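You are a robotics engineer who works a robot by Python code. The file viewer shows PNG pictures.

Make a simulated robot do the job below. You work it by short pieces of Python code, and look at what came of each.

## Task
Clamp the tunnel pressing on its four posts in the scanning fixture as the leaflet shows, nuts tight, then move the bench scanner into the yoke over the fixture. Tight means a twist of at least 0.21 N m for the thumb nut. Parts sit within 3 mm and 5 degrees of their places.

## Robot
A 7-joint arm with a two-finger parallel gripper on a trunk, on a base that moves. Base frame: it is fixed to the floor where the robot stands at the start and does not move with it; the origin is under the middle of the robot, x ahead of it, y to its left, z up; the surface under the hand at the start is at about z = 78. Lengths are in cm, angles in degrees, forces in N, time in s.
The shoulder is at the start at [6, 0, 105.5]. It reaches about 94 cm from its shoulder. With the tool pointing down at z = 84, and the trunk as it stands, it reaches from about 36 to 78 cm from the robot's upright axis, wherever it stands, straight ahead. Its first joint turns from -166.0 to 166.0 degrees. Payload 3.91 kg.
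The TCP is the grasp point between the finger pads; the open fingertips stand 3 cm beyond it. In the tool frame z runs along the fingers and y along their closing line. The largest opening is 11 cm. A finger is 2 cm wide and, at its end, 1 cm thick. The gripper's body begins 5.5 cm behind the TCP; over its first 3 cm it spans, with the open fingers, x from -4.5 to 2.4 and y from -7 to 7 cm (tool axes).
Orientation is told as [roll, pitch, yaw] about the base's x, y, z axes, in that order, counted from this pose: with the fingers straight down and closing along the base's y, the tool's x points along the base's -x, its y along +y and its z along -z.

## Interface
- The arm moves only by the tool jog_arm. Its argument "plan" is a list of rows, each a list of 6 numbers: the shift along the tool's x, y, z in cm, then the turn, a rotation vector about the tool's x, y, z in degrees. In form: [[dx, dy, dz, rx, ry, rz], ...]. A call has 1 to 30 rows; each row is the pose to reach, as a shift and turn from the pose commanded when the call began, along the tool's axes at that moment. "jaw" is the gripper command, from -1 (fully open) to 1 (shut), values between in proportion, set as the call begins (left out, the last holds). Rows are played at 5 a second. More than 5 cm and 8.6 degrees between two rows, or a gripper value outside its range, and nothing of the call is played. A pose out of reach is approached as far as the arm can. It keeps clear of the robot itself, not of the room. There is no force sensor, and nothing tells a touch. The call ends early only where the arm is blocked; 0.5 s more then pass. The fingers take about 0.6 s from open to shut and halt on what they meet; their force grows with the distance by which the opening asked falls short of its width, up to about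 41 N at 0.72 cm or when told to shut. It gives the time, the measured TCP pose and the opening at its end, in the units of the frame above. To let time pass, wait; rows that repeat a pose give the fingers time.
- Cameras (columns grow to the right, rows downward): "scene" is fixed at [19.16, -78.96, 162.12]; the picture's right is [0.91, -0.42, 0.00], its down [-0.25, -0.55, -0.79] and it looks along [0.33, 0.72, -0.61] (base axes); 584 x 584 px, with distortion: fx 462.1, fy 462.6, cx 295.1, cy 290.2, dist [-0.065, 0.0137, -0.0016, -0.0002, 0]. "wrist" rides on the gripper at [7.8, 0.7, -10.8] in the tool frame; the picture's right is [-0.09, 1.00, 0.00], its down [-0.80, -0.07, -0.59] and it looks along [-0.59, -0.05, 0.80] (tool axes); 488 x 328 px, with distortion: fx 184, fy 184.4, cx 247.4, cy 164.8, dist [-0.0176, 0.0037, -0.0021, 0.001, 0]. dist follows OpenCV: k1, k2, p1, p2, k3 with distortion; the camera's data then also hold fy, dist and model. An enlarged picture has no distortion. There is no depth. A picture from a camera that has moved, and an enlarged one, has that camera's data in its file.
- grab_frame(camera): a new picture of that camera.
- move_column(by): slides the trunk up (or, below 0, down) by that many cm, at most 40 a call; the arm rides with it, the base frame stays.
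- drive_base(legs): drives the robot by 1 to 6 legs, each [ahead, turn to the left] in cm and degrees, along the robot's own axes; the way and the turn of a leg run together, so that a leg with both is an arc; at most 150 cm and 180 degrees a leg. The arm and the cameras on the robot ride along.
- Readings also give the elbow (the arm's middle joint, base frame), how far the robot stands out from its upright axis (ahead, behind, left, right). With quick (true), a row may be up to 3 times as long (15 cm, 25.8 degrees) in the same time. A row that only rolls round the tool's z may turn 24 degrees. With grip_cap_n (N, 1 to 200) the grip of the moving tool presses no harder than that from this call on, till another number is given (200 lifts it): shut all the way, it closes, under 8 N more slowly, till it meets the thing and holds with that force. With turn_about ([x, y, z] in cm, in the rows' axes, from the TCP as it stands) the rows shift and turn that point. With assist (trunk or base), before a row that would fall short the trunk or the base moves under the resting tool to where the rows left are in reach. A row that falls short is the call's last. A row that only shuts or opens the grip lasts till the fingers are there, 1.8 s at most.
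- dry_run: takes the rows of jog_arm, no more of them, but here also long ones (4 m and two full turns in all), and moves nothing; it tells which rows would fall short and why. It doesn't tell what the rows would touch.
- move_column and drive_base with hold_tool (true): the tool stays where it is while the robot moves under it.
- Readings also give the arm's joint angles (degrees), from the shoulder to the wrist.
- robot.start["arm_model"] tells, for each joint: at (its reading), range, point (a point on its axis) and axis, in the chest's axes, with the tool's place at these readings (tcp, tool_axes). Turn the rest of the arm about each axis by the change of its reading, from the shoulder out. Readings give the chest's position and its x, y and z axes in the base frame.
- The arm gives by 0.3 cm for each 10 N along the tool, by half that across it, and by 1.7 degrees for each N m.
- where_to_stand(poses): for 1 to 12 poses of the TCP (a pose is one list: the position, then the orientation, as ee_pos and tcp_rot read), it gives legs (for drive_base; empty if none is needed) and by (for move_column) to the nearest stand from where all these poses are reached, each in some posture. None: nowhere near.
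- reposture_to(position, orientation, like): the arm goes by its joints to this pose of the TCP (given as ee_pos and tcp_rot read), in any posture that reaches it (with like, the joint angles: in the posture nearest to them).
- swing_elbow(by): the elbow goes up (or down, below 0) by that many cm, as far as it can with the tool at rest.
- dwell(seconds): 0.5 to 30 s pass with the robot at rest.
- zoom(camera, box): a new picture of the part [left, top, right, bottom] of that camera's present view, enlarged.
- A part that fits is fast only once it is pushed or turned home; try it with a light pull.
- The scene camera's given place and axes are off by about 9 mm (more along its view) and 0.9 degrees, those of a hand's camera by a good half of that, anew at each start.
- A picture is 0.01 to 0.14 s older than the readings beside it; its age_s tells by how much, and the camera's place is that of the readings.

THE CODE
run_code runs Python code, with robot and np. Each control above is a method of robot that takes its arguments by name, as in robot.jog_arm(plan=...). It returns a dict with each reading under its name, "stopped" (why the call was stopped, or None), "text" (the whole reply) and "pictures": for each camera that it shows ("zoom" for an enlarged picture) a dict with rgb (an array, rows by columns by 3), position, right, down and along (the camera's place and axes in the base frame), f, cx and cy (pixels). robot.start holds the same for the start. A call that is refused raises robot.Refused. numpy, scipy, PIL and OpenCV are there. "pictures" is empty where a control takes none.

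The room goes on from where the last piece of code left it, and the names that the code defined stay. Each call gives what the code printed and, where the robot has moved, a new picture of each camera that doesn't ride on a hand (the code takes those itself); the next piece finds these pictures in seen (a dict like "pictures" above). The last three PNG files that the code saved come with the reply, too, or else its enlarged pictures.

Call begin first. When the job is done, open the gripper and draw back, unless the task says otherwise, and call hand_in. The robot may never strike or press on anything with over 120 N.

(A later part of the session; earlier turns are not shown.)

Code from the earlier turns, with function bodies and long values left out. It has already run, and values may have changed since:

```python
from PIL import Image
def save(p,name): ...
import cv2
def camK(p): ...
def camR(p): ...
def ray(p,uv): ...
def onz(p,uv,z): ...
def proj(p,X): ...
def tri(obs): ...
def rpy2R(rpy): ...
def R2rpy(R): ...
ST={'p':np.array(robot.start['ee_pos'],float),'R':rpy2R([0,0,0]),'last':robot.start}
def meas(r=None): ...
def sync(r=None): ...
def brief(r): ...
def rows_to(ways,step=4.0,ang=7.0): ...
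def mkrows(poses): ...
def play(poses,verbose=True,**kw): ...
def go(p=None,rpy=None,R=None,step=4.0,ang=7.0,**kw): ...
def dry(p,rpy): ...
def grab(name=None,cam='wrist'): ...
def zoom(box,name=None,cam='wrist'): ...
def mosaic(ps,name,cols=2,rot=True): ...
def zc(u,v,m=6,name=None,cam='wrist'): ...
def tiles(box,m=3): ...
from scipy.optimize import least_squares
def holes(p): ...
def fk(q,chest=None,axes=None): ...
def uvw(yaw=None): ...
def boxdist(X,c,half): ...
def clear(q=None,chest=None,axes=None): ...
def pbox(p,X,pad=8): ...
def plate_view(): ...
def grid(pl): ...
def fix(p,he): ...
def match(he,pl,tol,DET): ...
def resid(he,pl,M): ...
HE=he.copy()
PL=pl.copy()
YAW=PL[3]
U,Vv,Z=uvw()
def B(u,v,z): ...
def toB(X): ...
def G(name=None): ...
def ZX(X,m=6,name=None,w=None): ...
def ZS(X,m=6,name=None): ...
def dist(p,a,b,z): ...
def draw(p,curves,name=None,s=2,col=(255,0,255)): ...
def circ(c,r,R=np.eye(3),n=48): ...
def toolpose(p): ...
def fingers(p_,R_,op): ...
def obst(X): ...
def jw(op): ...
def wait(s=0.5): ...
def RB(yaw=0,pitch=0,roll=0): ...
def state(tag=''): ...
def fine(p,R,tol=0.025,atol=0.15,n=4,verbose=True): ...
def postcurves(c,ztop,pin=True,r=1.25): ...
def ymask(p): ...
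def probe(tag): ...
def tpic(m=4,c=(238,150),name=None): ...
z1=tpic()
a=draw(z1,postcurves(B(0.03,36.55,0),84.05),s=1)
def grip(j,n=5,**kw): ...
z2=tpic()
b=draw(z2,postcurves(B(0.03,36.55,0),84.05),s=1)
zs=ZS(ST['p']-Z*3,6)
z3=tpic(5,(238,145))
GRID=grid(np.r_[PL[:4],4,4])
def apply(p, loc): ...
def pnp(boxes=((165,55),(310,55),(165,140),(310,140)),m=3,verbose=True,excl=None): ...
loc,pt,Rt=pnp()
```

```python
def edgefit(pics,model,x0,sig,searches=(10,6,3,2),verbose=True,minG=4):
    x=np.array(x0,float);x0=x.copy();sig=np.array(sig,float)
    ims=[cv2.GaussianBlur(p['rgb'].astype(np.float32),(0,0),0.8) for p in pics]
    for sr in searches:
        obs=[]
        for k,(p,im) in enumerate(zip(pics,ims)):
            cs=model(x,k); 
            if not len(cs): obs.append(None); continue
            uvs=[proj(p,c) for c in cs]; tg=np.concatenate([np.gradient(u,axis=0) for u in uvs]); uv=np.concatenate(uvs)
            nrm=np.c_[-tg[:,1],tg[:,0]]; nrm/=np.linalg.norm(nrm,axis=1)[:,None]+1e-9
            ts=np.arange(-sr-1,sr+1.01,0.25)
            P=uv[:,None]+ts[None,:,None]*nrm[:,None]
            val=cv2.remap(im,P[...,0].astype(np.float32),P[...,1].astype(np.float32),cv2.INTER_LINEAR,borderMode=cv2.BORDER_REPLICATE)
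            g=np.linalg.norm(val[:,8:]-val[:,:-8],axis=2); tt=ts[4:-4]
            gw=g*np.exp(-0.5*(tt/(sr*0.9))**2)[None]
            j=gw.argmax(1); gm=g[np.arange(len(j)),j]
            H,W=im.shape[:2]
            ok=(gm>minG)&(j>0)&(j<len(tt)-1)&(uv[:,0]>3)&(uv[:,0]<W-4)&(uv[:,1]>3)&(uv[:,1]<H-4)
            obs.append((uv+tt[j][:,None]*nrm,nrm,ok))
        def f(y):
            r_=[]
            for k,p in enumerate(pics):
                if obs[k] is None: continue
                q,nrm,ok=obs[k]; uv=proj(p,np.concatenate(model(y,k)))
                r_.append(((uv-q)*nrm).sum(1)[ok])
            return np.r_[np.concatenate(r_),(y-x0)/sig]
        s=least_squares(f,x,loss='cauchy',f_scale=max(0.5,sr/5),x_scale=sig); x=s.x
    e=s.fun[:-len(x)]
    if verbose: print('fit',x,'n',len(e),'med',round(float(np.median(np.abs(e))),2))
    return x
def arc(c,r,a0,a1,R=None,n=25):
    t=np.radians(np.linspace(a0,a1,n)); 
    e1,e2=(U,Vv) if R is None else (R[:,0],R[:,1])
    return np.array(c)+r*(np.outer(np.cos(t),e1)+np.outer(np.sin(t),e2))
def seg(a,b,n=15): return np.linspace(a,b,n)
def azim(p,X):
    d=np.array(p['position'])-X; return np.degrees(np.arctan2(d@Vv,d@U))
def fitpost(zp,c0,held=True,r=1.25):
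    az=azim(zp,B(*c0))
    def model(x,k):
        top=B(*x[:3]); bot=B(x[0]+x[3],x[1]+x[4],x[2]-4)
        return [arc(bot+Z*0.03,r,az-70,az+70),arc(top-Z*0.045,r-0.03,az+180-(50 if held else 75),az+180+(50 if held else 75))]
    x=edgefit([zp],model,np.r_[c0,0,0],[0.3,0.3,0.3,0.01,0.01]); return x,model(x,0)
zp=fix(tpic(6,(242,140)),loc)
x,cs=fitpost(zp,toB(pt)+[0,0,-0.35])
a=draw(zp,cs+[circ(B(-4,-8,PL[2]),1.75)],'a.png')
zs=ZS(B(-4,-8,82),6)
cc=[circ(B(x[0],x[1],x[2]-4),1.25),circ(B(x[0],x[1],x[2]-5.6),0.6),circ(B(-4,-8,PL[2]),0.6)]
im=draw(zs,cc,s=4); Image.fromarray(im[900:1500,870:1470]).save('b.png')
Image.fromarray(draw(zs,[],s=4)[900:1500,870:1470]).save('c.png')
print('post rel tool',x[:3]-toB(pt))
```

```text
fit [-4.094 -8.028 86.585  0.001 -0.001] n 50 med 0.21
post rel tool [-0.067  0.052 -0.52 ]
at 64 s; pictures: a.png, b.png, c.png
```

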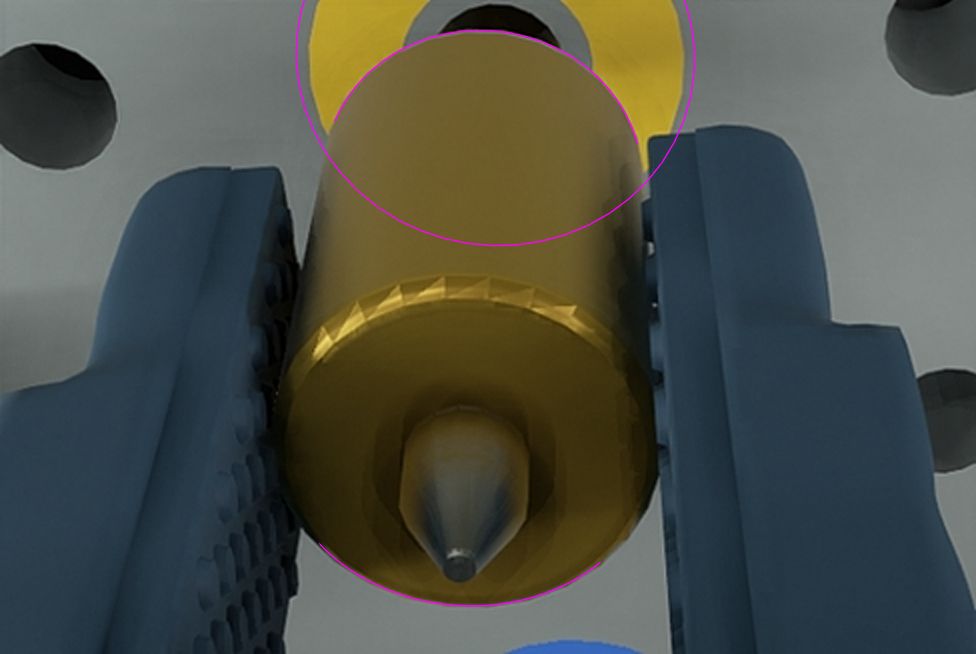

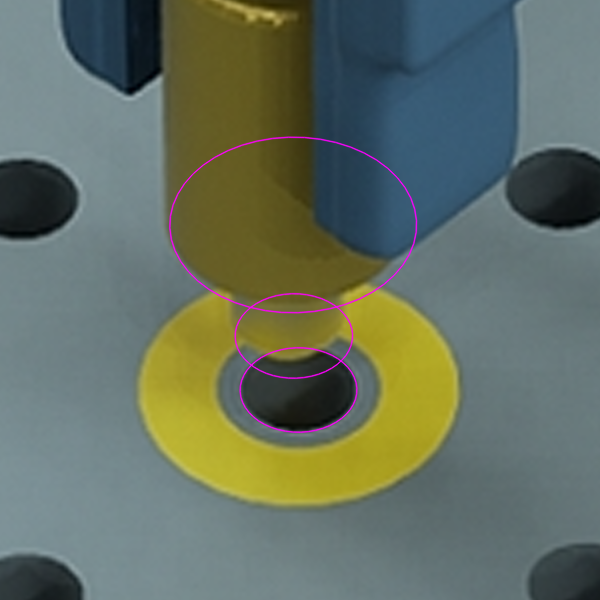

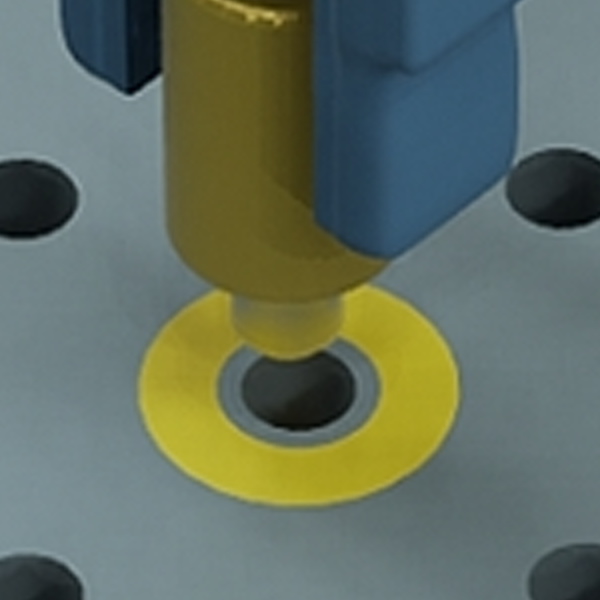

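```python
def fitpost2(zp,zs,c0,r0=1.23,sr=0.03,st=0.05):
    az=azim(zp,B(*c0)); a2=azim(zs,B(*c0))
    def model(x,k):
        top=B(x[0]+x[3],x[1]+x[4],x[2]); bot=B(x[0],x[1],x[2]-4); r=x[5]; ax=(top-bot)/4
        if k==0: return [arc(bot,r,az-70,az+70),arc(top-Z*0.045,r-0.03,az+130,az+230)]
        e=lambda a:np.cos(np.radians(a))*U+np.sin(np.radians(a))*Vv
        return [arc(bot,r,a2-80,a2+30),seg(bot+e(a2-90)*r+ax*0.1,bot+e(a2-90)*r+ax*3.5),seg(bot+e(a2-90)*x[6]-ax*1.1,bot+e(a2-90)*x[6]-ax*1.35,5),seg(bot+e(a2+90)*x[6]-ax*1.1,bot+e(a2+90)*x[6]-ax*1.35,5)]
    x=edgefit([zp,zs],model,np.r_[c0,0,0,r0,0.58],[0.3,0.3,0.3,st,st,sr,0.05],searches=(6,4,3,2)); return x,model
x,model=fitpost2(zp,zs,[-4.15,-8.03,86.72])
draw(zp,model(x,0),'a.png'); Image.fromarray(draw(zs,model(x,1),s=4)[700:1500,870:1470]).save('b.png')
print('post rel tool',x[:3]-toB(pt))
```

```text
fit [-4.168 -8.016 86.748 -0.027  0.004  1.231  0.569] n 100 med 0.19
post rel tool [-0.141  0.064 -0.358]
at 64 s; pictures: a.png, b.png
```

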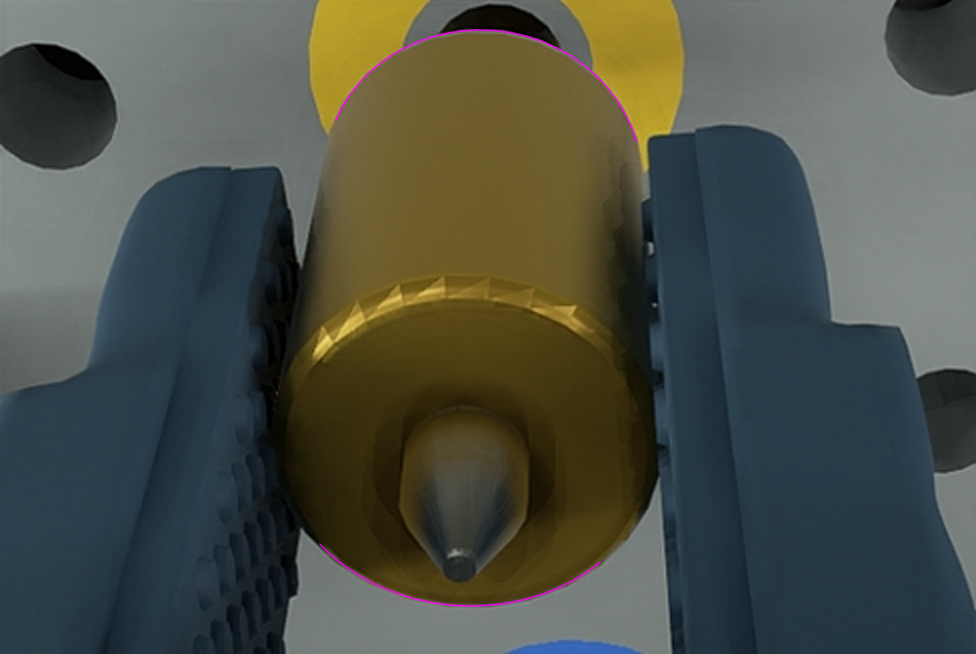

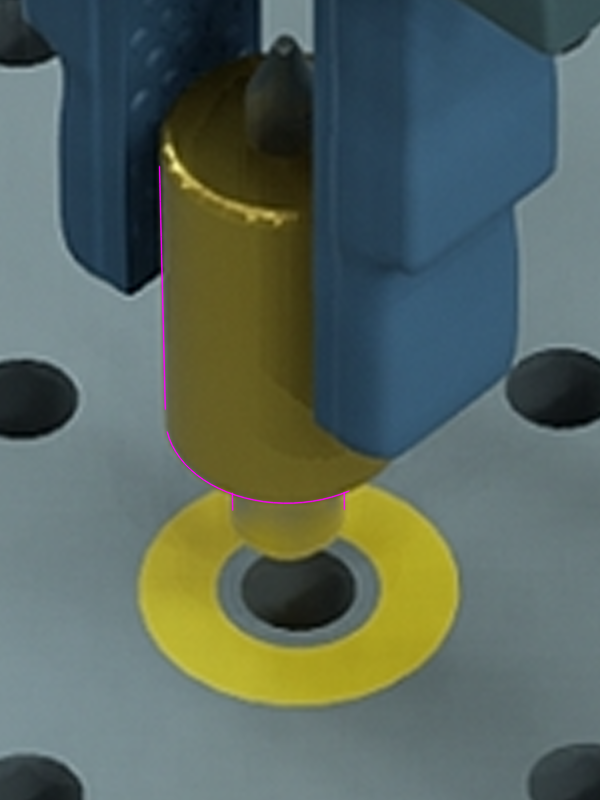

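```python
def mv(du=0,dv=0,dz=0,step=1.0,w=0.5,**kw):
    r=go(ST['p']+U*du+Vv*dv+Z*dz,step=step,verbose=False,**kw)
    if w: wait(w)
    return r
def servo(target,tol=0.035,n=4,zt=True,**kw):
    # target: tool position in B, judged by the hole grid
    for i in range(n+1):
        loc,pt,Rt=pnp(**kw); e=np.array(target)-toB(pt)
        if not zt: e[2]=0
        if (np.linalg.norm(e[:2])<tol and abs(e[2])<0.1) or i==n: break
        mv(*e)
    return loc,pt,Rt
off=np.array([-0.141,0.064,-0.358])
tgt=np.array([-4,-8,PL[2]+4])-off; print(tgt)
loc,pt,Rt=servo(tgt+[0,0,1.9])
print('cmd',toB(ST['p']))
for i in range(4):
    mv(dz=-0.3); loc,pt,Rt=pnp(); print('   cmd',toB(ST['p']),'left',toB(pt)-tgt)
ZS(B(-4,-8,82),6,'a.png');
```

```text
[-3.859 -8.064 84.468]
pnp n 18 med 0.07 corr [-0.081  0.071  0.043  0.167 -0.105 -0.063] tool [-4.027 -8.08  87.105] [0.021 0.181 0.062]
pnp n 18 med 0.1 corr [ 0.014  0.097 -0.108  0.096 -0.014 -0.026] tool [-3.838 -8.067 86.353] [0.018 0.157 0.049]
cmd [-3.832 -7.984 86.263]
pnp n 16 med 0.06 corr [-0.018  0.008  0.018  0.183 -0.032 -0.048] tool [-3.825 -8.07  86.082] [0.042 0.203 0.063]
   cmd [-3.832 -7.984 85.963] left [ 0.034 -0.006  1.614]
pnp n 17 med 0.08 corr [-0.01   0.021 -0.014  0.086  0.011  0.03 ] tool [-3.816 -8.069 85.813] [0.033 0.215 0.064]
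   cmd [-3.832 -7.984 85.663] left [ 0.043 -0.005  1.345]
pnp n 14 med 0.05 corr [ 0.023 -0.015 -0.05   0.141  0.075  0.033] tool [-3.815 -8.076 85.471] [0.021 0.212 0.049]
   cmd [-3.832 -7.984 85.363] left [ 0.044 -0.012  1.002]
pnp n 14 med 0.07 corr [-0.113  0.104 -0.025  0.124 -0.    -0.029] tool [-3.818 -8.058 85.159] [0.028 0.173 0.056]
   cmd [-3.832 -7.984 85.063] left [0.041 0.006 0.691]
at 69 s; pictures: scene, a.png
```

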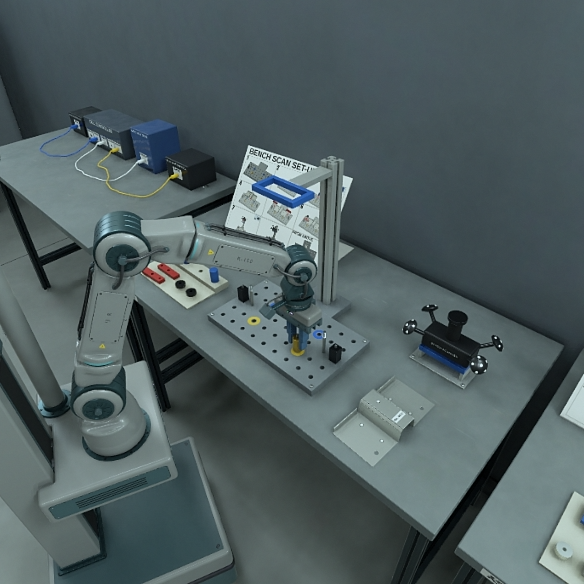

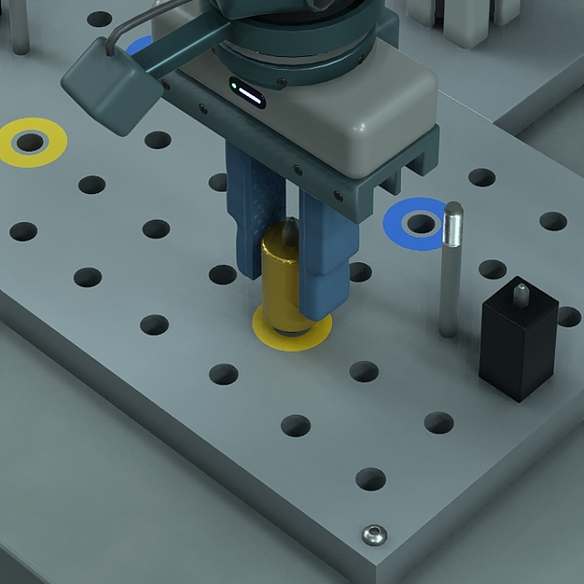

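```python
for d in (-0.35,-0.3,-0.25,-0.25):
    mv(dz=d); loc,pt,Rt=pnp(verbose=False); print('   cmd',toB(ST['p']),'left',toB(pt)-tgt, 'read',toB(meas()[0]))
zp=fix(tpic(6,(242,140)),loc); zs=ZS(B(-4,-8,82),6,'a.png')
draw(zp,[circ(B(-4,-8,PL[2]),1.23),circ(B(-4,-8,PL[2]+3.96),1.2)],'b.png');
```

```text
cmd [-3.832 -7.984 84.713] left [0.043 0.007 0.32 ] read [-3.828 -8.125 84.67 ]
   cmd [-3.832 -7.984 84.413] left [0.048 0.001 0.046] read [-3.773 -8.039 84.5  ]
   cmd [-3.832 -7.984 84.163] left [0.044 0.002 0.034] read [-3.773 -8.039 84.49 ]
   cmd [-3.832 -7.984 83.913] left [0.043 0.003 0.034] read [-3.773 -8.039 84.49 ]
at 73 s; pictures: scene, a.png, b.png
```

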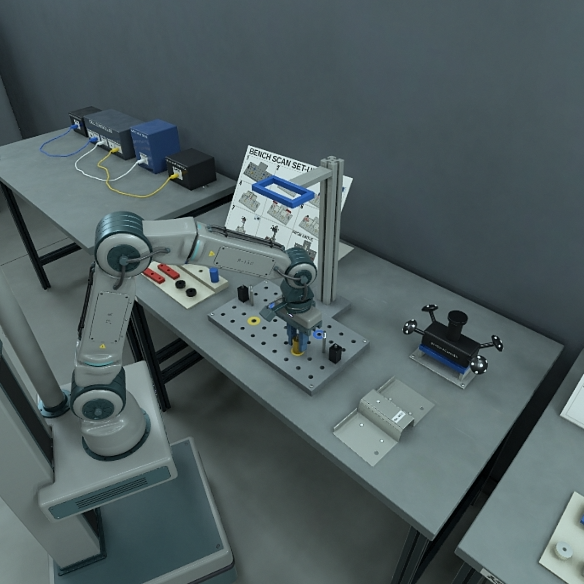

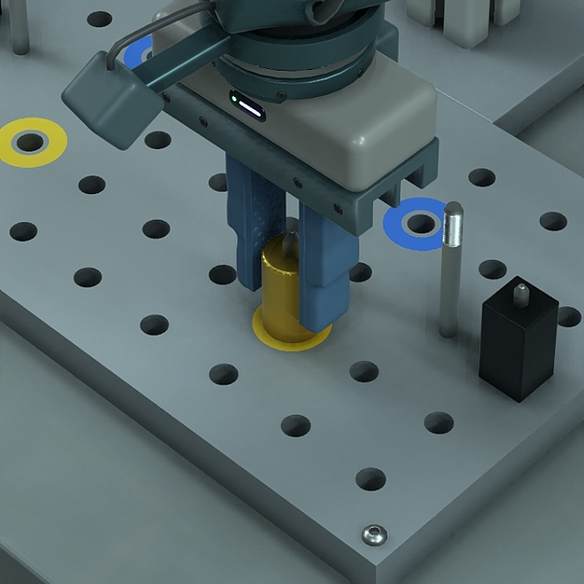

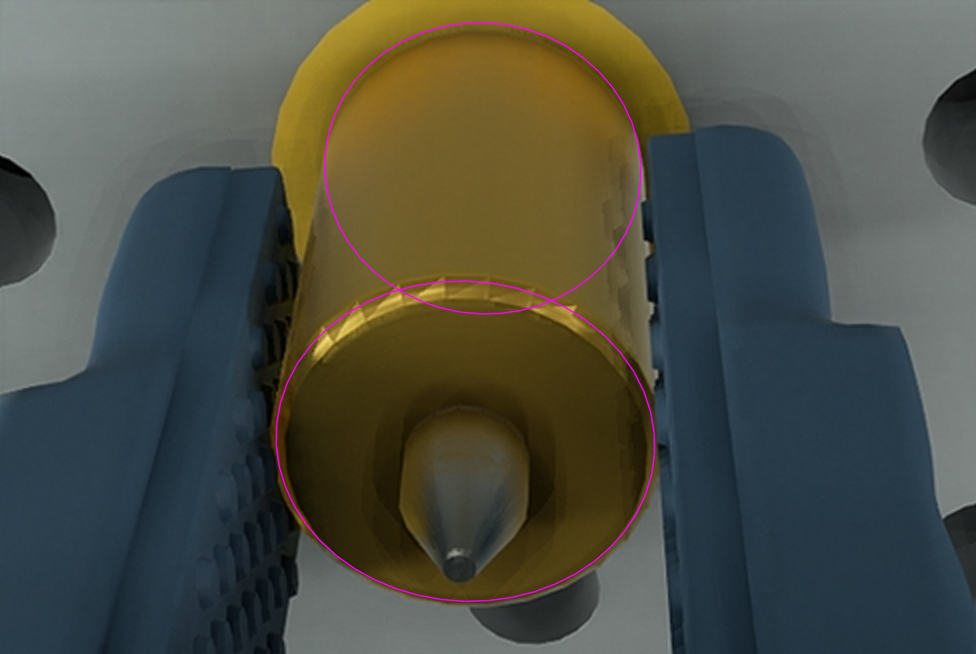

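```python
mv(dz=0.45,w=0); grip(jw(4.4),5); mv(dz=4.8,step=1.5,w=0); state()
go(B(-8,-7,89.2),verbose=False); loc,pt,Rt=pnp()
print('cmd',toB(ST['p']))
def resync(pt,Rt,k=1.0):
    ST['p']=ST['p']+(pt-ST['p'])*k
def pickpost(v,pin):
    go(B(-7,v,90),R=RB(0),verbose=False); go(B(0.1,v,90),verbose=False); go(B(0.1,v,86.5),step=2,verbose=False); wait()
    zp=tpic(5,(240,135)); x,cs=fitpost(zp,[0.03,v,84.05],held=False,r=1.23); pt,_=toolpose(zp); d=x[:3]-toB(pt); print('post rel tool',d)
    return zp,cs,d
go(B(-8,14,89.2),verbose=False); state()
zp,cs,d=pickpost(50.55,True); draw(zp,cs,'a.png'); state()
```

```text
B [-3.845 -8.032 89.27 ] rot [0.   0.   0.07] open 4.44 lag [-0.01 -0.05  0.11] clr 2.8
pnp n 15 med 0.04 corr [ 0.115  0.029 -0.044  0.166 -0.072 -0.005] tool [-8.014 -6.964 89.252] [-0.036  0.079  0.058]
cmd [-8.  -7.  89.2]
 B [-8.097 14.008 89.29 ] rot [-0.3   0.    0.07] open 4.44 lag [-0.1   0.01  0.09] clr 7.4
fit [-0.139 50.443 84.022  0.001 -0.019] n 48 med 0.21
post rel tool [-0.199 -0.011 -2.598]
 B [ 0.035 50.511 86.65 ] rot [-0.1   0.    0.17] open 4.44 lag [-0.06 -0.04  0.15] clr 20.9
at 83 s; pictures: scene, a.png
```

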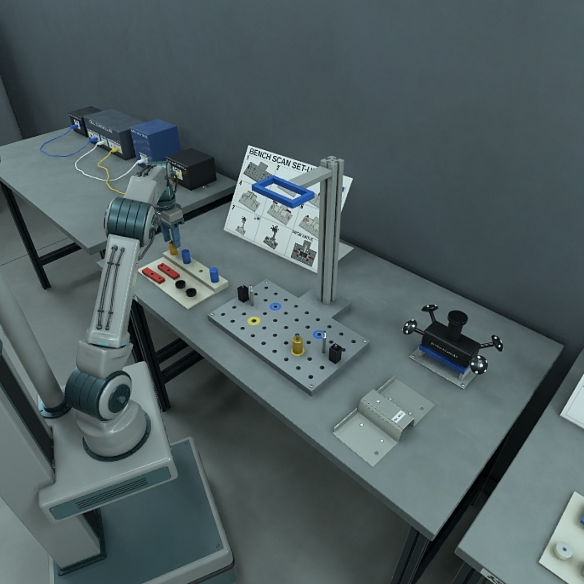

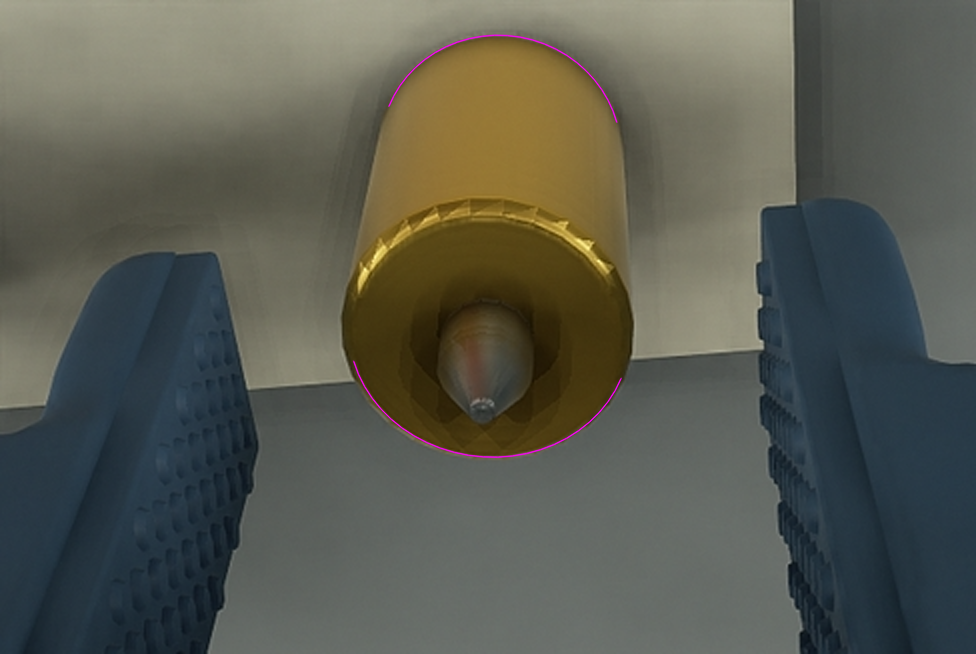

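```python
mv(du=-0.15,dv=-0.03,dz=-2.2); grip(1,grip_cap_n=30); wait(); state()
mv(dz=2.2,step=0.5,w=0); mv(dz=2.8,step=1.5,w=0); state()
go(B(-7,50,89.5),verbose=False); go(B(-7,10,89),verbose=False); go(B(-4,8,88),step=2,verbose=False); go(B(-3.95,8,87),step=1,verbose=False); wait(); state()
loc,pt,Rt=pnp()
zp=fix(tpic(6,(242,140)),loc); zs=ZS(B(-4,8,82),6)
x,model=fitpost2(zp,zs,toB(pt)+[-0.05,0.05,-0.38],sr=0.003)
def showfit(zp,zs,model,x,c):
    a=draw(zp,model(x,0),s=1.5); uv=(proj(zs,c)[0]*3).astype(int); b=draw(zs,model(x,1),s=3)[uv[1]-300:uv[1]+192,uv[0]-200:uv[0]+200]
    h=min(a.shape[0],b.shape[0]); Image.fromarray(np.hstack([a[:h],b[:h]])).save('a.png')
showfit(zp,zs,model,x,B(-4,8,82))
off=x[:3]-toB(pt); print('post rel tool',off)
```

```text
B [-0.13 50.61 84.46] rot [0.   0.   0.17] open 2.45 lag [-0.08  0.09  0.16] clr 20.8
 B [-0.073 50.457 89.26 ] rot [-0.1   0.1   0.17] open 2.45 lag [-0.02 -0.06 -0.04] clr 21.3
 B [-3.964  8.066 87.05 ] rot [-0.1   0.1   0.17] open 2.45 lag [-0.01  0.07  0.05] clr 5.1
pnp n 19 med 0.08 corr [0.015 0.147 0.028 0.154 0.032 0.042] tool [-3.902  7.979 87.07 ] [-0.007  0.189  0.072]
fit [-4.05   8.034 86.855 -0.021  0.002  1.23   0.528] n 100 med 0.21
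post rel tool [-0.149  0.055 -0.215]
at 95 s; pictures: scene, a.png
```

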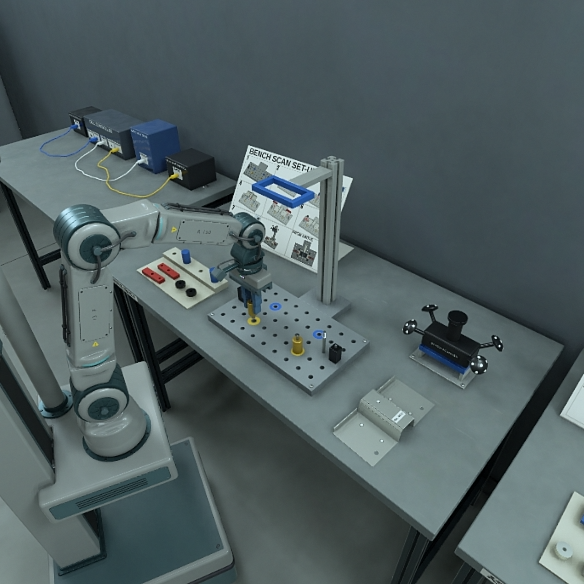

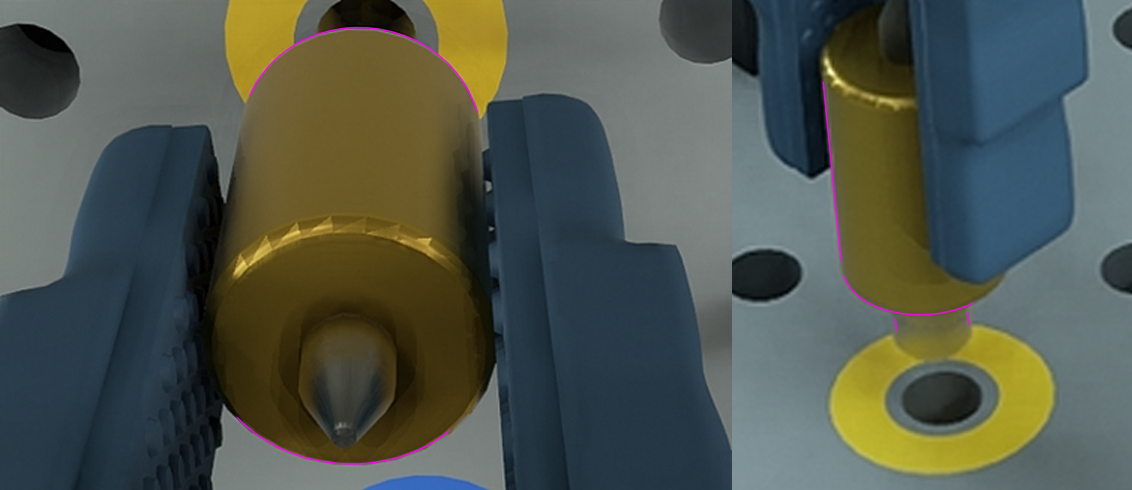

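```python
def insert(hole,off):
    tgt=np.array([hole[0],hole[1],PL[2]+4])-off
    loc,pt,Rt=servo(tgt+[0,0,1.9],verbose=False); print('start',toB(pt)-tgt)
    lag0=toB(pt)[2]-toB(ST['p'])[2]
    for i in range(12):
        mv(dz=-0.35 if toB(pt)[2]-tgt[2]>0.2 else -0.25); loc,pt,Rt=pnp(verbose=False); lag=toB(pt)[2]-toB(ST['p'])[2]-lag0
        print('   left',toB(pt)-tgt,'lag',round(lag,2))
        if lag>0.4: break
    return toB(pt)[2]-tgt[2],lag
left,lag=insert((-4,8),off)
ZS(B(-4,8,82),6,'a.png');
```

```text
start [ 0.017 -0.096  1.925]
   left [0.012 0.01  1.575] lag -0.0
   left [0.042 0.02  1.221] lag -0.0
   left [0.045 0.023 0.855] lag -0.02
   left [0.046 0.027 0.509] lag -0.02
   left [0.046 0.028 0.168] lag -0.01
   left [0.042 0.025 0.033] lag 0.11
   left [0.034 0.019 0.032] lag 0.36
   left [0.036 0.022 0.032] lag 0.61
at 107 s; pictures: scene, a.png
```

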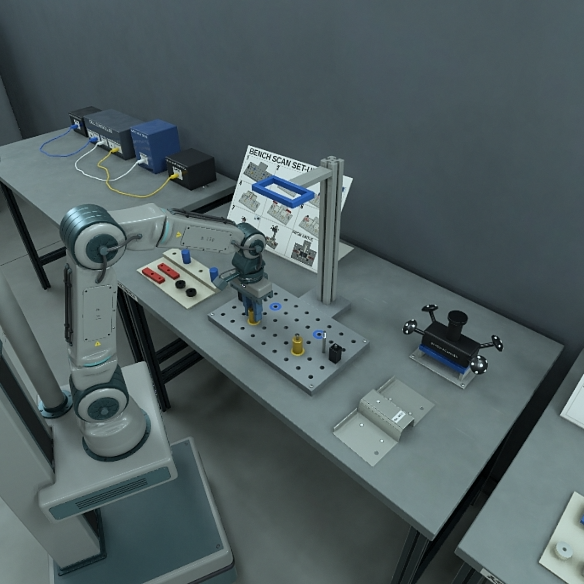

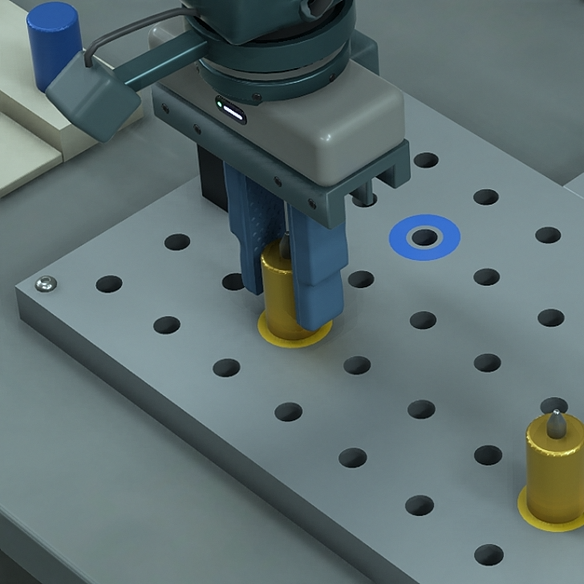

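```python
mv(dz=0.55,w=0); grip(jw(4.4),5); mv(dz=4.8,step=1.5,w=0); state()
go(B(-8,9,89.3),verbose=False)
zp,cs,d=pickpost(29.55,False); draw(zp,cs,'a.png'); state()
```

```text
B [-4.01   7.976 89.07 ] rot [0.   0.   0.07] open 4.44 lag [-0.12 -0.01  0.06] clr 3.4
fit [-0.159 29.504 83.969  0.002 -0.001] n 50 med 0.24
post rel tool [-0.099 -0.037 -2.596]
 B [ 0.013 29.55  86.68 ] rot [0.1  0.   0.07] open 4.44 lag [-0.09  0.    0.18] clr 15.4
at 115 s; pictures: scene, a.png
```

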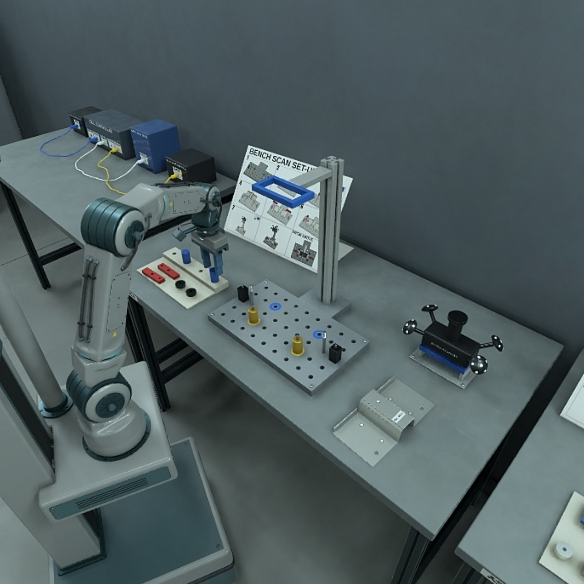

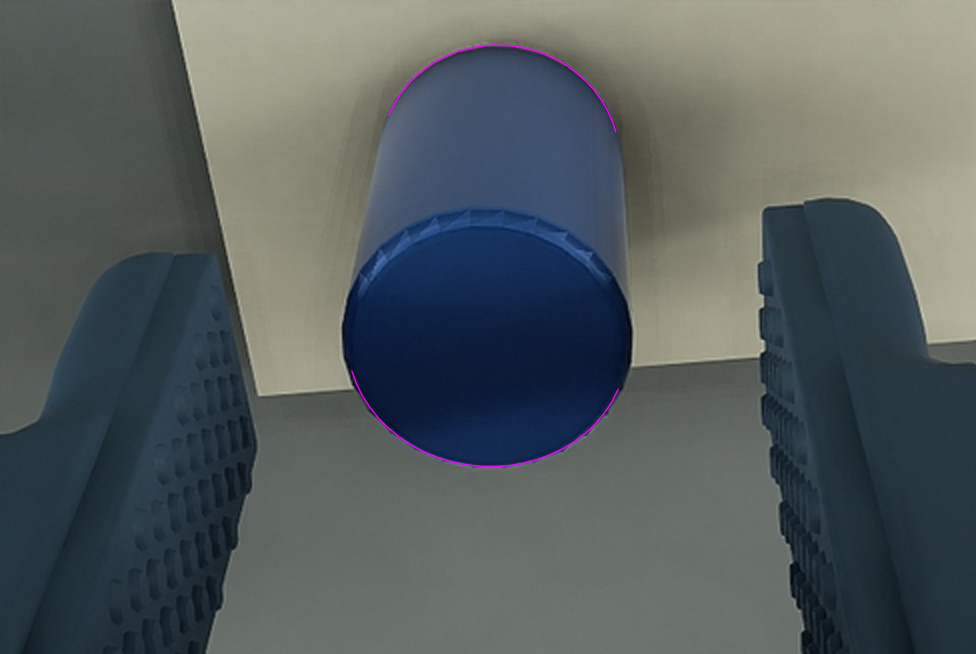

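```python
mv(du=-0.05,dv=-0.05,dz=-2.25); grip(1,grip_cap_n=30); wait(); state()
mv(dz=2.2,step=0.5,w=0); mv(dz=1.0,step=1.0,w=0); state()
go(B(4.6,28,87.4),verbose=False)
for v in (18,11,5,-1,-8):
    go(B(4.6 if v>-8 else 4.1,v,87.2),step=3,verbose=False); state()
    if min(clear().values())<1.5: break
wait(); print(clear())
loc,pt,Rt=pnp()
zp=fix(tpic(6,(242,140)),loc); zs=ZS(B(4,-8,82),6)
x,model=fitpost2(zp,zs,toB(pt)+[-0.1,0.05,-0.33],sr=0.003)
showfit(zp,zs,model,x,B(4,-8,82))
off=x[:3]-toB(pt); print('post rel tool',off)
```

```text
B [ 0.093 29.561 84.32 ] rot [0.   0.   0.07] open 2.41 lag [0.04 0.06 0.07] clr 15.4
 B [-0.031 29.385 87.47 ] rot [0.   0.   0.07] open 2.41 lag [-0.08 -0.12  0.02] clr 15.3
 B [ 4.43  18.026 87.25 ] rot [0.1  0.   0.07] open 2.41 lag [-0.17  0.03  0.05] clr 6.9
 B [ 4.513 10.942 87.28 ] rot [0.1  0.   0.07] open 2.41 lag [-0.09 -0.06  0.08] clr 3.2
 B [ 4.675  4.999 87.14 ] rot [0.1  0.1  0.07] open 2.41 lag [ 0.08 -0.   -0.06] clr 1.9
 B [ 4.463 -0.934 87.25 ] rot [0.1  0.1  0.07] open 2.41 lag [-0.14  0.07  0.05] clr 2.1
 B [ 4.121 -8.031 87.21 ] rot [0.1  0.1  0.07] open 2.41 lag [ 0.02 -0.03  0.01] clr 2.4
{'upper': 18.3, 'fore1': 8.5, 'fore2': 2.4, 'wrist': 5.3, 'body': 6.9, 'cam': 15.6, 'fing': 7.8}
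pnp n 17 med 0.07 corr [-0.044  0.078 -0.132  0.206  0.002  0.011] tool [ 4.096 -8.036 87.284] [-0.01   0.21   0.043]
fit [ 3.931 -7.978 87.141 -0.015  0.007  1.23   0.541] n 100 med 0.24
post rel tool [-0.165  0.058 -0.142]
at 127 s; pictures: scene, a.png
```

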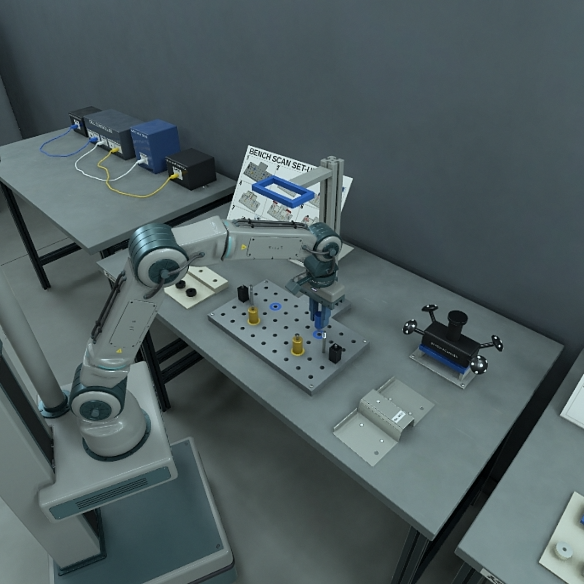

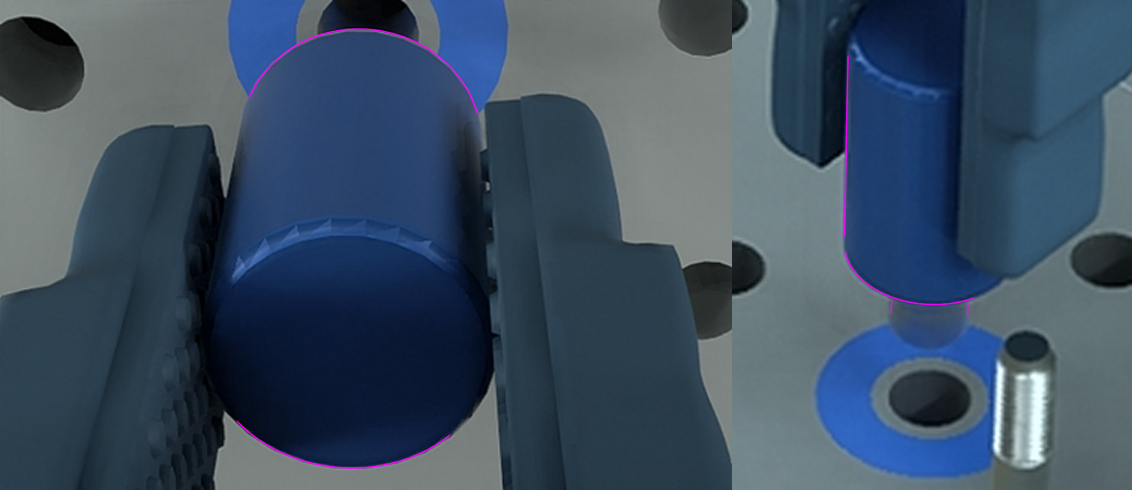

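```python
left,lag=insert((4,-8),off+[-0.03,0,0])
ZS(B(4,-8,82),6,'a.png'); ZS(B(0,0,114),4,'b.png');
```

```text
start [-0.029  0.016  1.894]
   left [-0.02   0.014  1.559] lag 0.02
   left [0.005 0.013 1.139] lag -0.05
   left [0.008 0.019 0.854] lag 0.01
   left [0.007 0.023 0.517] lag 0.02
   left [0.008 0.026 0.079] lag -0.06
   left [0.005 0.023 0.039] lag 0.15
   left [0.    0.026 0.039] lag 0.39
   left [-0.001  0.028  0.038] lag 0.64
at 137 s; pictures: scene, a.png, b.png
```

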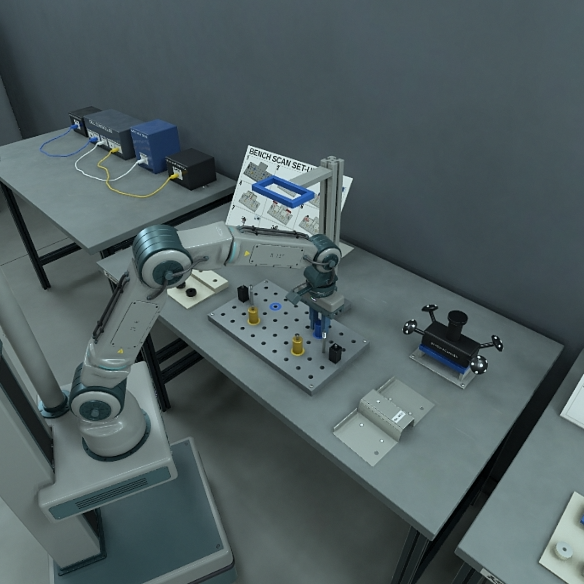

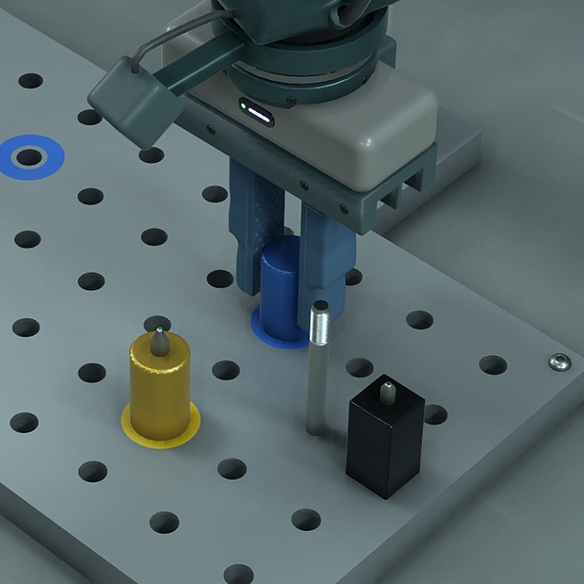

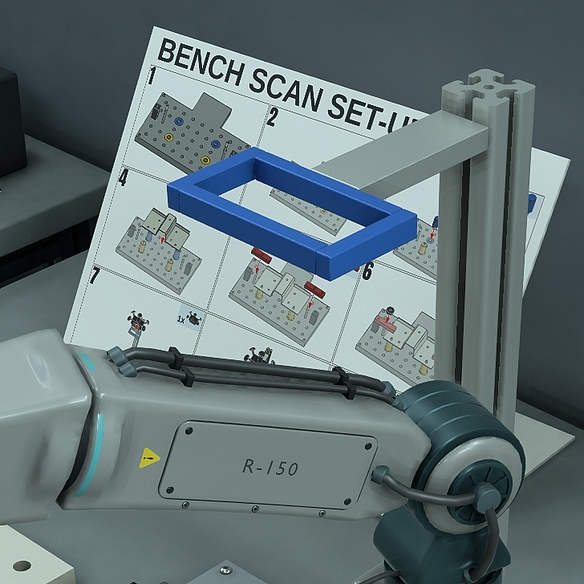

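```python
mv(dz=0.58,w=0); grip(jw(4.4),5); mv(dz=3.3,step=1.5,w=0); state()
r=robot.move_column(by=-7,hold_tool=True); ST['last']=r; wait(); print(r['stopped'],clear())
loc,pt,Rt=pnp(); ST['p'],ST['R']=pt,Rt
go(B(4.6,-2,87.6),R=RB(0),verbose=False); state(); go(B(4.6,8,87.6),verbose=False); state(); go(B(4.6,22,88),verbose=False); go(B(4,30,90),verbose=False)
v=43.55
go(B(0.05,v,90),verbose=False); go(B(0.05,v,86.5),step=2,verbose=False); wait()
zp=tpic(5,(240,135)); x,cs=fitpost(zp,[0.03,v,84.05],held=False,r=1.23); pt,_=toolpose(zp); d=x[:3]-toB(pt); print('post rel tool',d)
draw(zp,cs,'a.png'); state(); print(brief(ST['last']))
```

```text
B [ 4.129 -8.013 87.49 ] rot [0.   0.   0.17] open 4.41 lag [-0.04 -0.05  0.06] clr 2.4
None {'upper': 20.6, 'fore1': 10.8, 'fore2': 4.2, 'wrist': 5.2, 'body': 6.8, 'cam': 15.5, 'fing': 7.8}
pnp n 17 med 0.07 corr [-0.076  0.09  -0.134  0.166 -0.008 -0.031] tool [ 4.203 -8.077 87.527] [-0.021  0.18   0.047]
 B [ 4.559 -1.855 87.61 ] rot [-0.1   0.    0.17] open 4.41 lag [-0.04  0.15  0.01] clr 3.8
 B [ 4.718  8.051 87.54 ] rot [-0.1   0.    0.17] open 4.41 lag [ 0.12  0.05 -0.06] clr 4.0
fit [-0.09  43.431 83.952  0.002 -0.001] n 50 med 0.24
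post rel tool [-0.117 -0.046 -2.422]
 B [ 0.031 43.451 86.49 ] rot [0.   0.   0.07] open 4.41 lag [-0.02 -0.1  -0.01] clr 21.3
t=149.2 pos=[36.82, 43.33, 86.49] rot=[0.0, 0.0, 21.8] open=4.41 q=[-34.0, 24.8, 30.8, 75.8, -12.5, 82.8, 42.2] stop=None
at 149 s; pictures: scene, a.png
```

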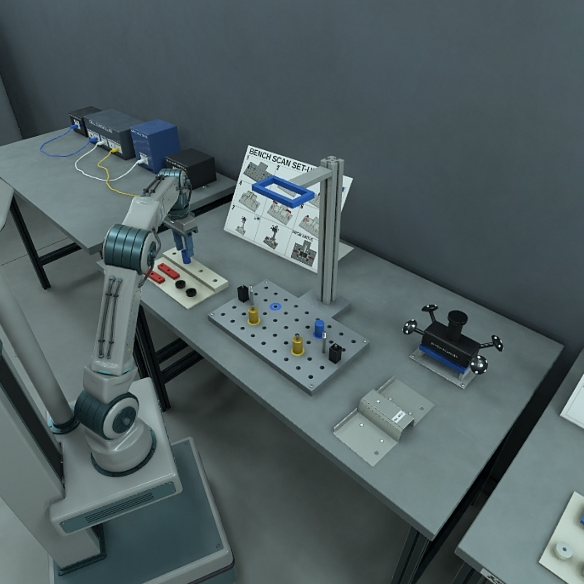

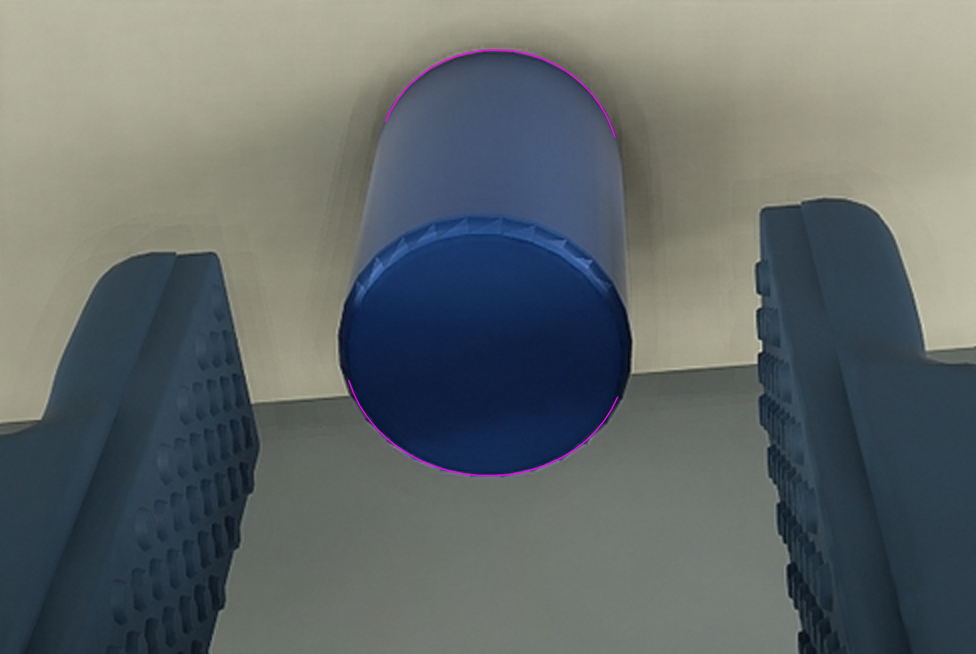

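```python
mv(du=-0.08,dv=-0.07,dz=-2.1); grip(1,grip_cap_n=30); wait(); state()
mv(dz=2.2,step=0.5,w=0); mv(dz=1.0,step=1.0,w=0); state()
go(B(4.6,40,87.5),verbose=False); go(B(4.6,12,87.3),verbose=False); go(B(4.1,8,87.2),step=2,verbose=False); wait(); state()
loc,pt,Rt=pnp()
zp=fix(tpic(6,(242,140)),loc); zs=ZS(B(4,8,82),6)
x,model=fitpost2(zp,zs,toB(pt)+[-0.13,0.05,-0.25],sr=0.003)
showfit(zp,zs,model,x,B(4,8,82))
off=x[:3]-toB(pt); print('post rel tool',off)
```

```text
B [-0.11  43.583 84.31 ] rot [-0.1   0.1   0.07] open 2.38 lag [-0.08  0.1  -0.09] clr 21.4
 B [-0.014 43.663 87.55 ] rot [0.   0.   0.07] open 2.38 lag [ 0.02  0.18 -0.05] clr 21.2
 B [ 4.116  8.    87.09 ] rot [-0.1   0.1   0.07] open 2.38 lag [ 0.02 -0.   -0.11] clr 4.3
pnp n 16 med 0.07 corr [-0.077  0.184 -0.057  0.187 -0.105  0.009] tool [ 4.162  8.1   87.184] [-0.016  0.25   0.068]
fit [ 4.011  8.155 87.043 -0.021  0.02   1.23   0.553] n 100 med 0.22
post rel tool [-0.151  0.054 -0.141]
at 159 s; pictures: scene, a.png
```

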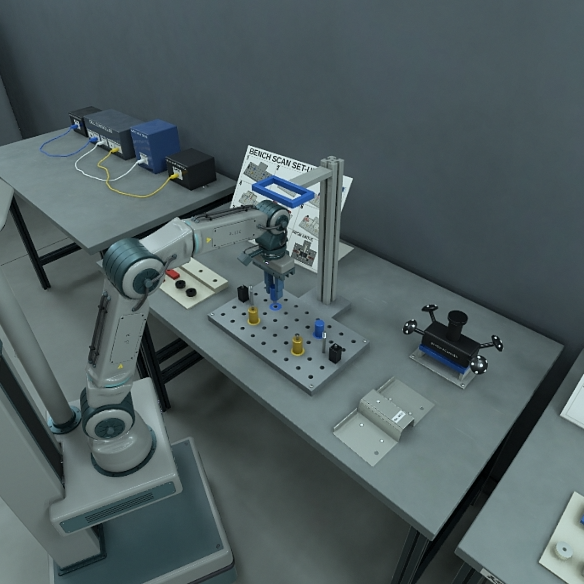

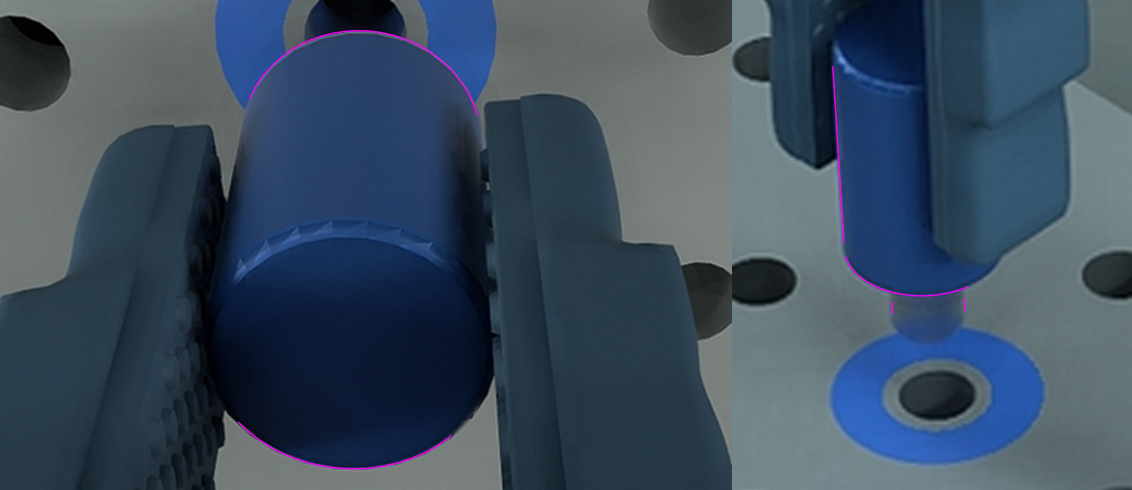

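```python
left,lag=insert((4,8),off+[-0.02,0,0])
if left<0.1:
    mv(dz=lag-0.06,w=0); grip(jw(4.4),5); mv(dz=3.5,step=1.5); state()
ZS(B(0,0,82),4,'a.png');
zpz=ZS(B(-3,-36,80),5,'b.png')
```

```text
start [-0.012 -0.019  1.868]
   left [ 0.    -0.014  1.535] lag 0.02
   left [ 0.006 -0.007  1.209] lag 0.04
   left [ 0.007 -0.013  0.857] lag 0.04
   left [ 0.009 -0.009  0.521] lag 0.05
   left [ 0.017 -0.033  0.165] lag 0.05
   left [ 0.004 -0.025  0.057] lag 0.19
   left [-0.015 -0.023  0.059] lag 0.44
 B [ 4.075  7.897 87.79 ] rot [0.   0.   0.07] open 4.39 lag [-0.03  0.05 -0.01] clr 3.8
at 171 s; pictures: scene, a.png, b.png
```

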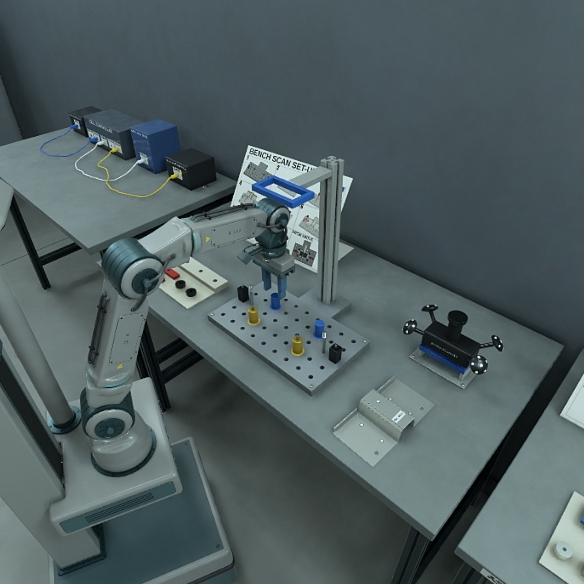

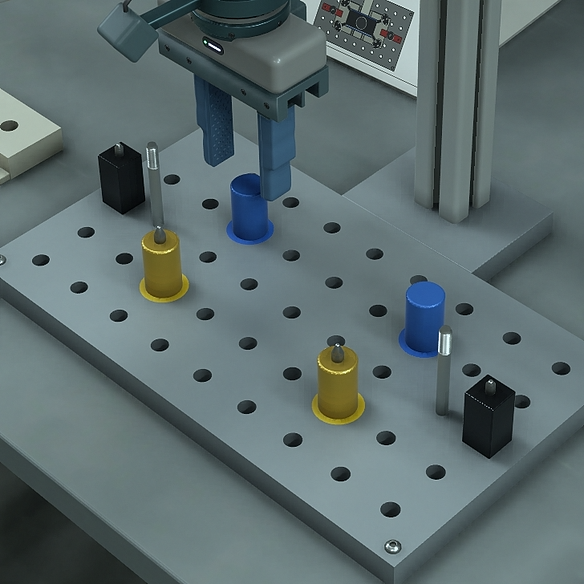

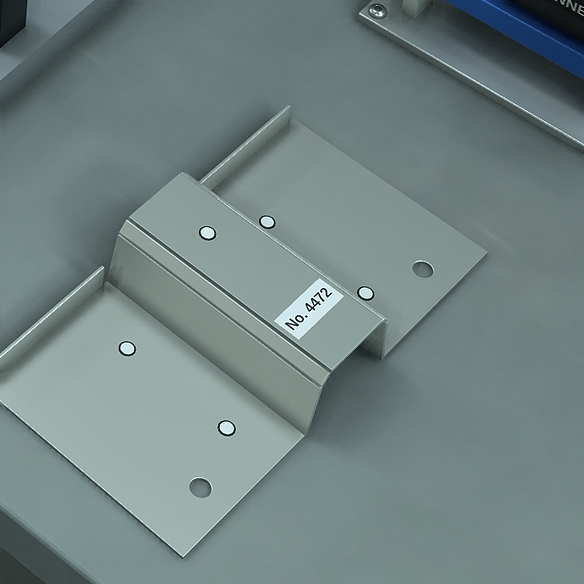

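```python
go(B(4.3,0,87.8),verbose=False); state(); go(B(-14,0,87.8),verbose=False); state()
go(B(-15,-18,92),verbose=False); state()
r=robot.move_column(by=20,hold_tool=True); ST['last']=r; wait(); sync(); print(r['stopped'],clear(),brief(ST['last']))
print(dry(B(-4.5,-36,94),[0,0,YAW+90])); print(dry(B(-4.5,-38.5,82),[0,0,YAW+90]))
```

```text
B [ 4.306  0.13  87.75 ] rot [0.1  0.   0.07] open 4.39 lag [ 0.01  0.13 -0.05] clr 3.6
 B [-14.085   0.064  87.64 ] rot [ 0.   -0.1   0.07] open 4.39 lag [-0.09  0.06 -0.16] clr 9.7
 B [-15.14  -17.977  91.92 ] rot [0.1  0.   0.07] open 4.39 lag [-0.14  0.02 -0.08] clr 12.7
None {'upper': 27.2, 'fore1': 19.9, 'fore2': 12.3, 'wrist': 12.7, 'body': 18.6, 'cam': 22.9, 'fing': 26.2} t=179.0 pos=[45.52, -19.34, 91.93] rot=[0.0, 0.0, 21.8] open=4.39 q=[29.0, 15.2, 3.5, 111.1, -1.1, 53.6, -46.8] stop=None
every row is in reach
every row is in reach
at 179 s; pictures: scene
```

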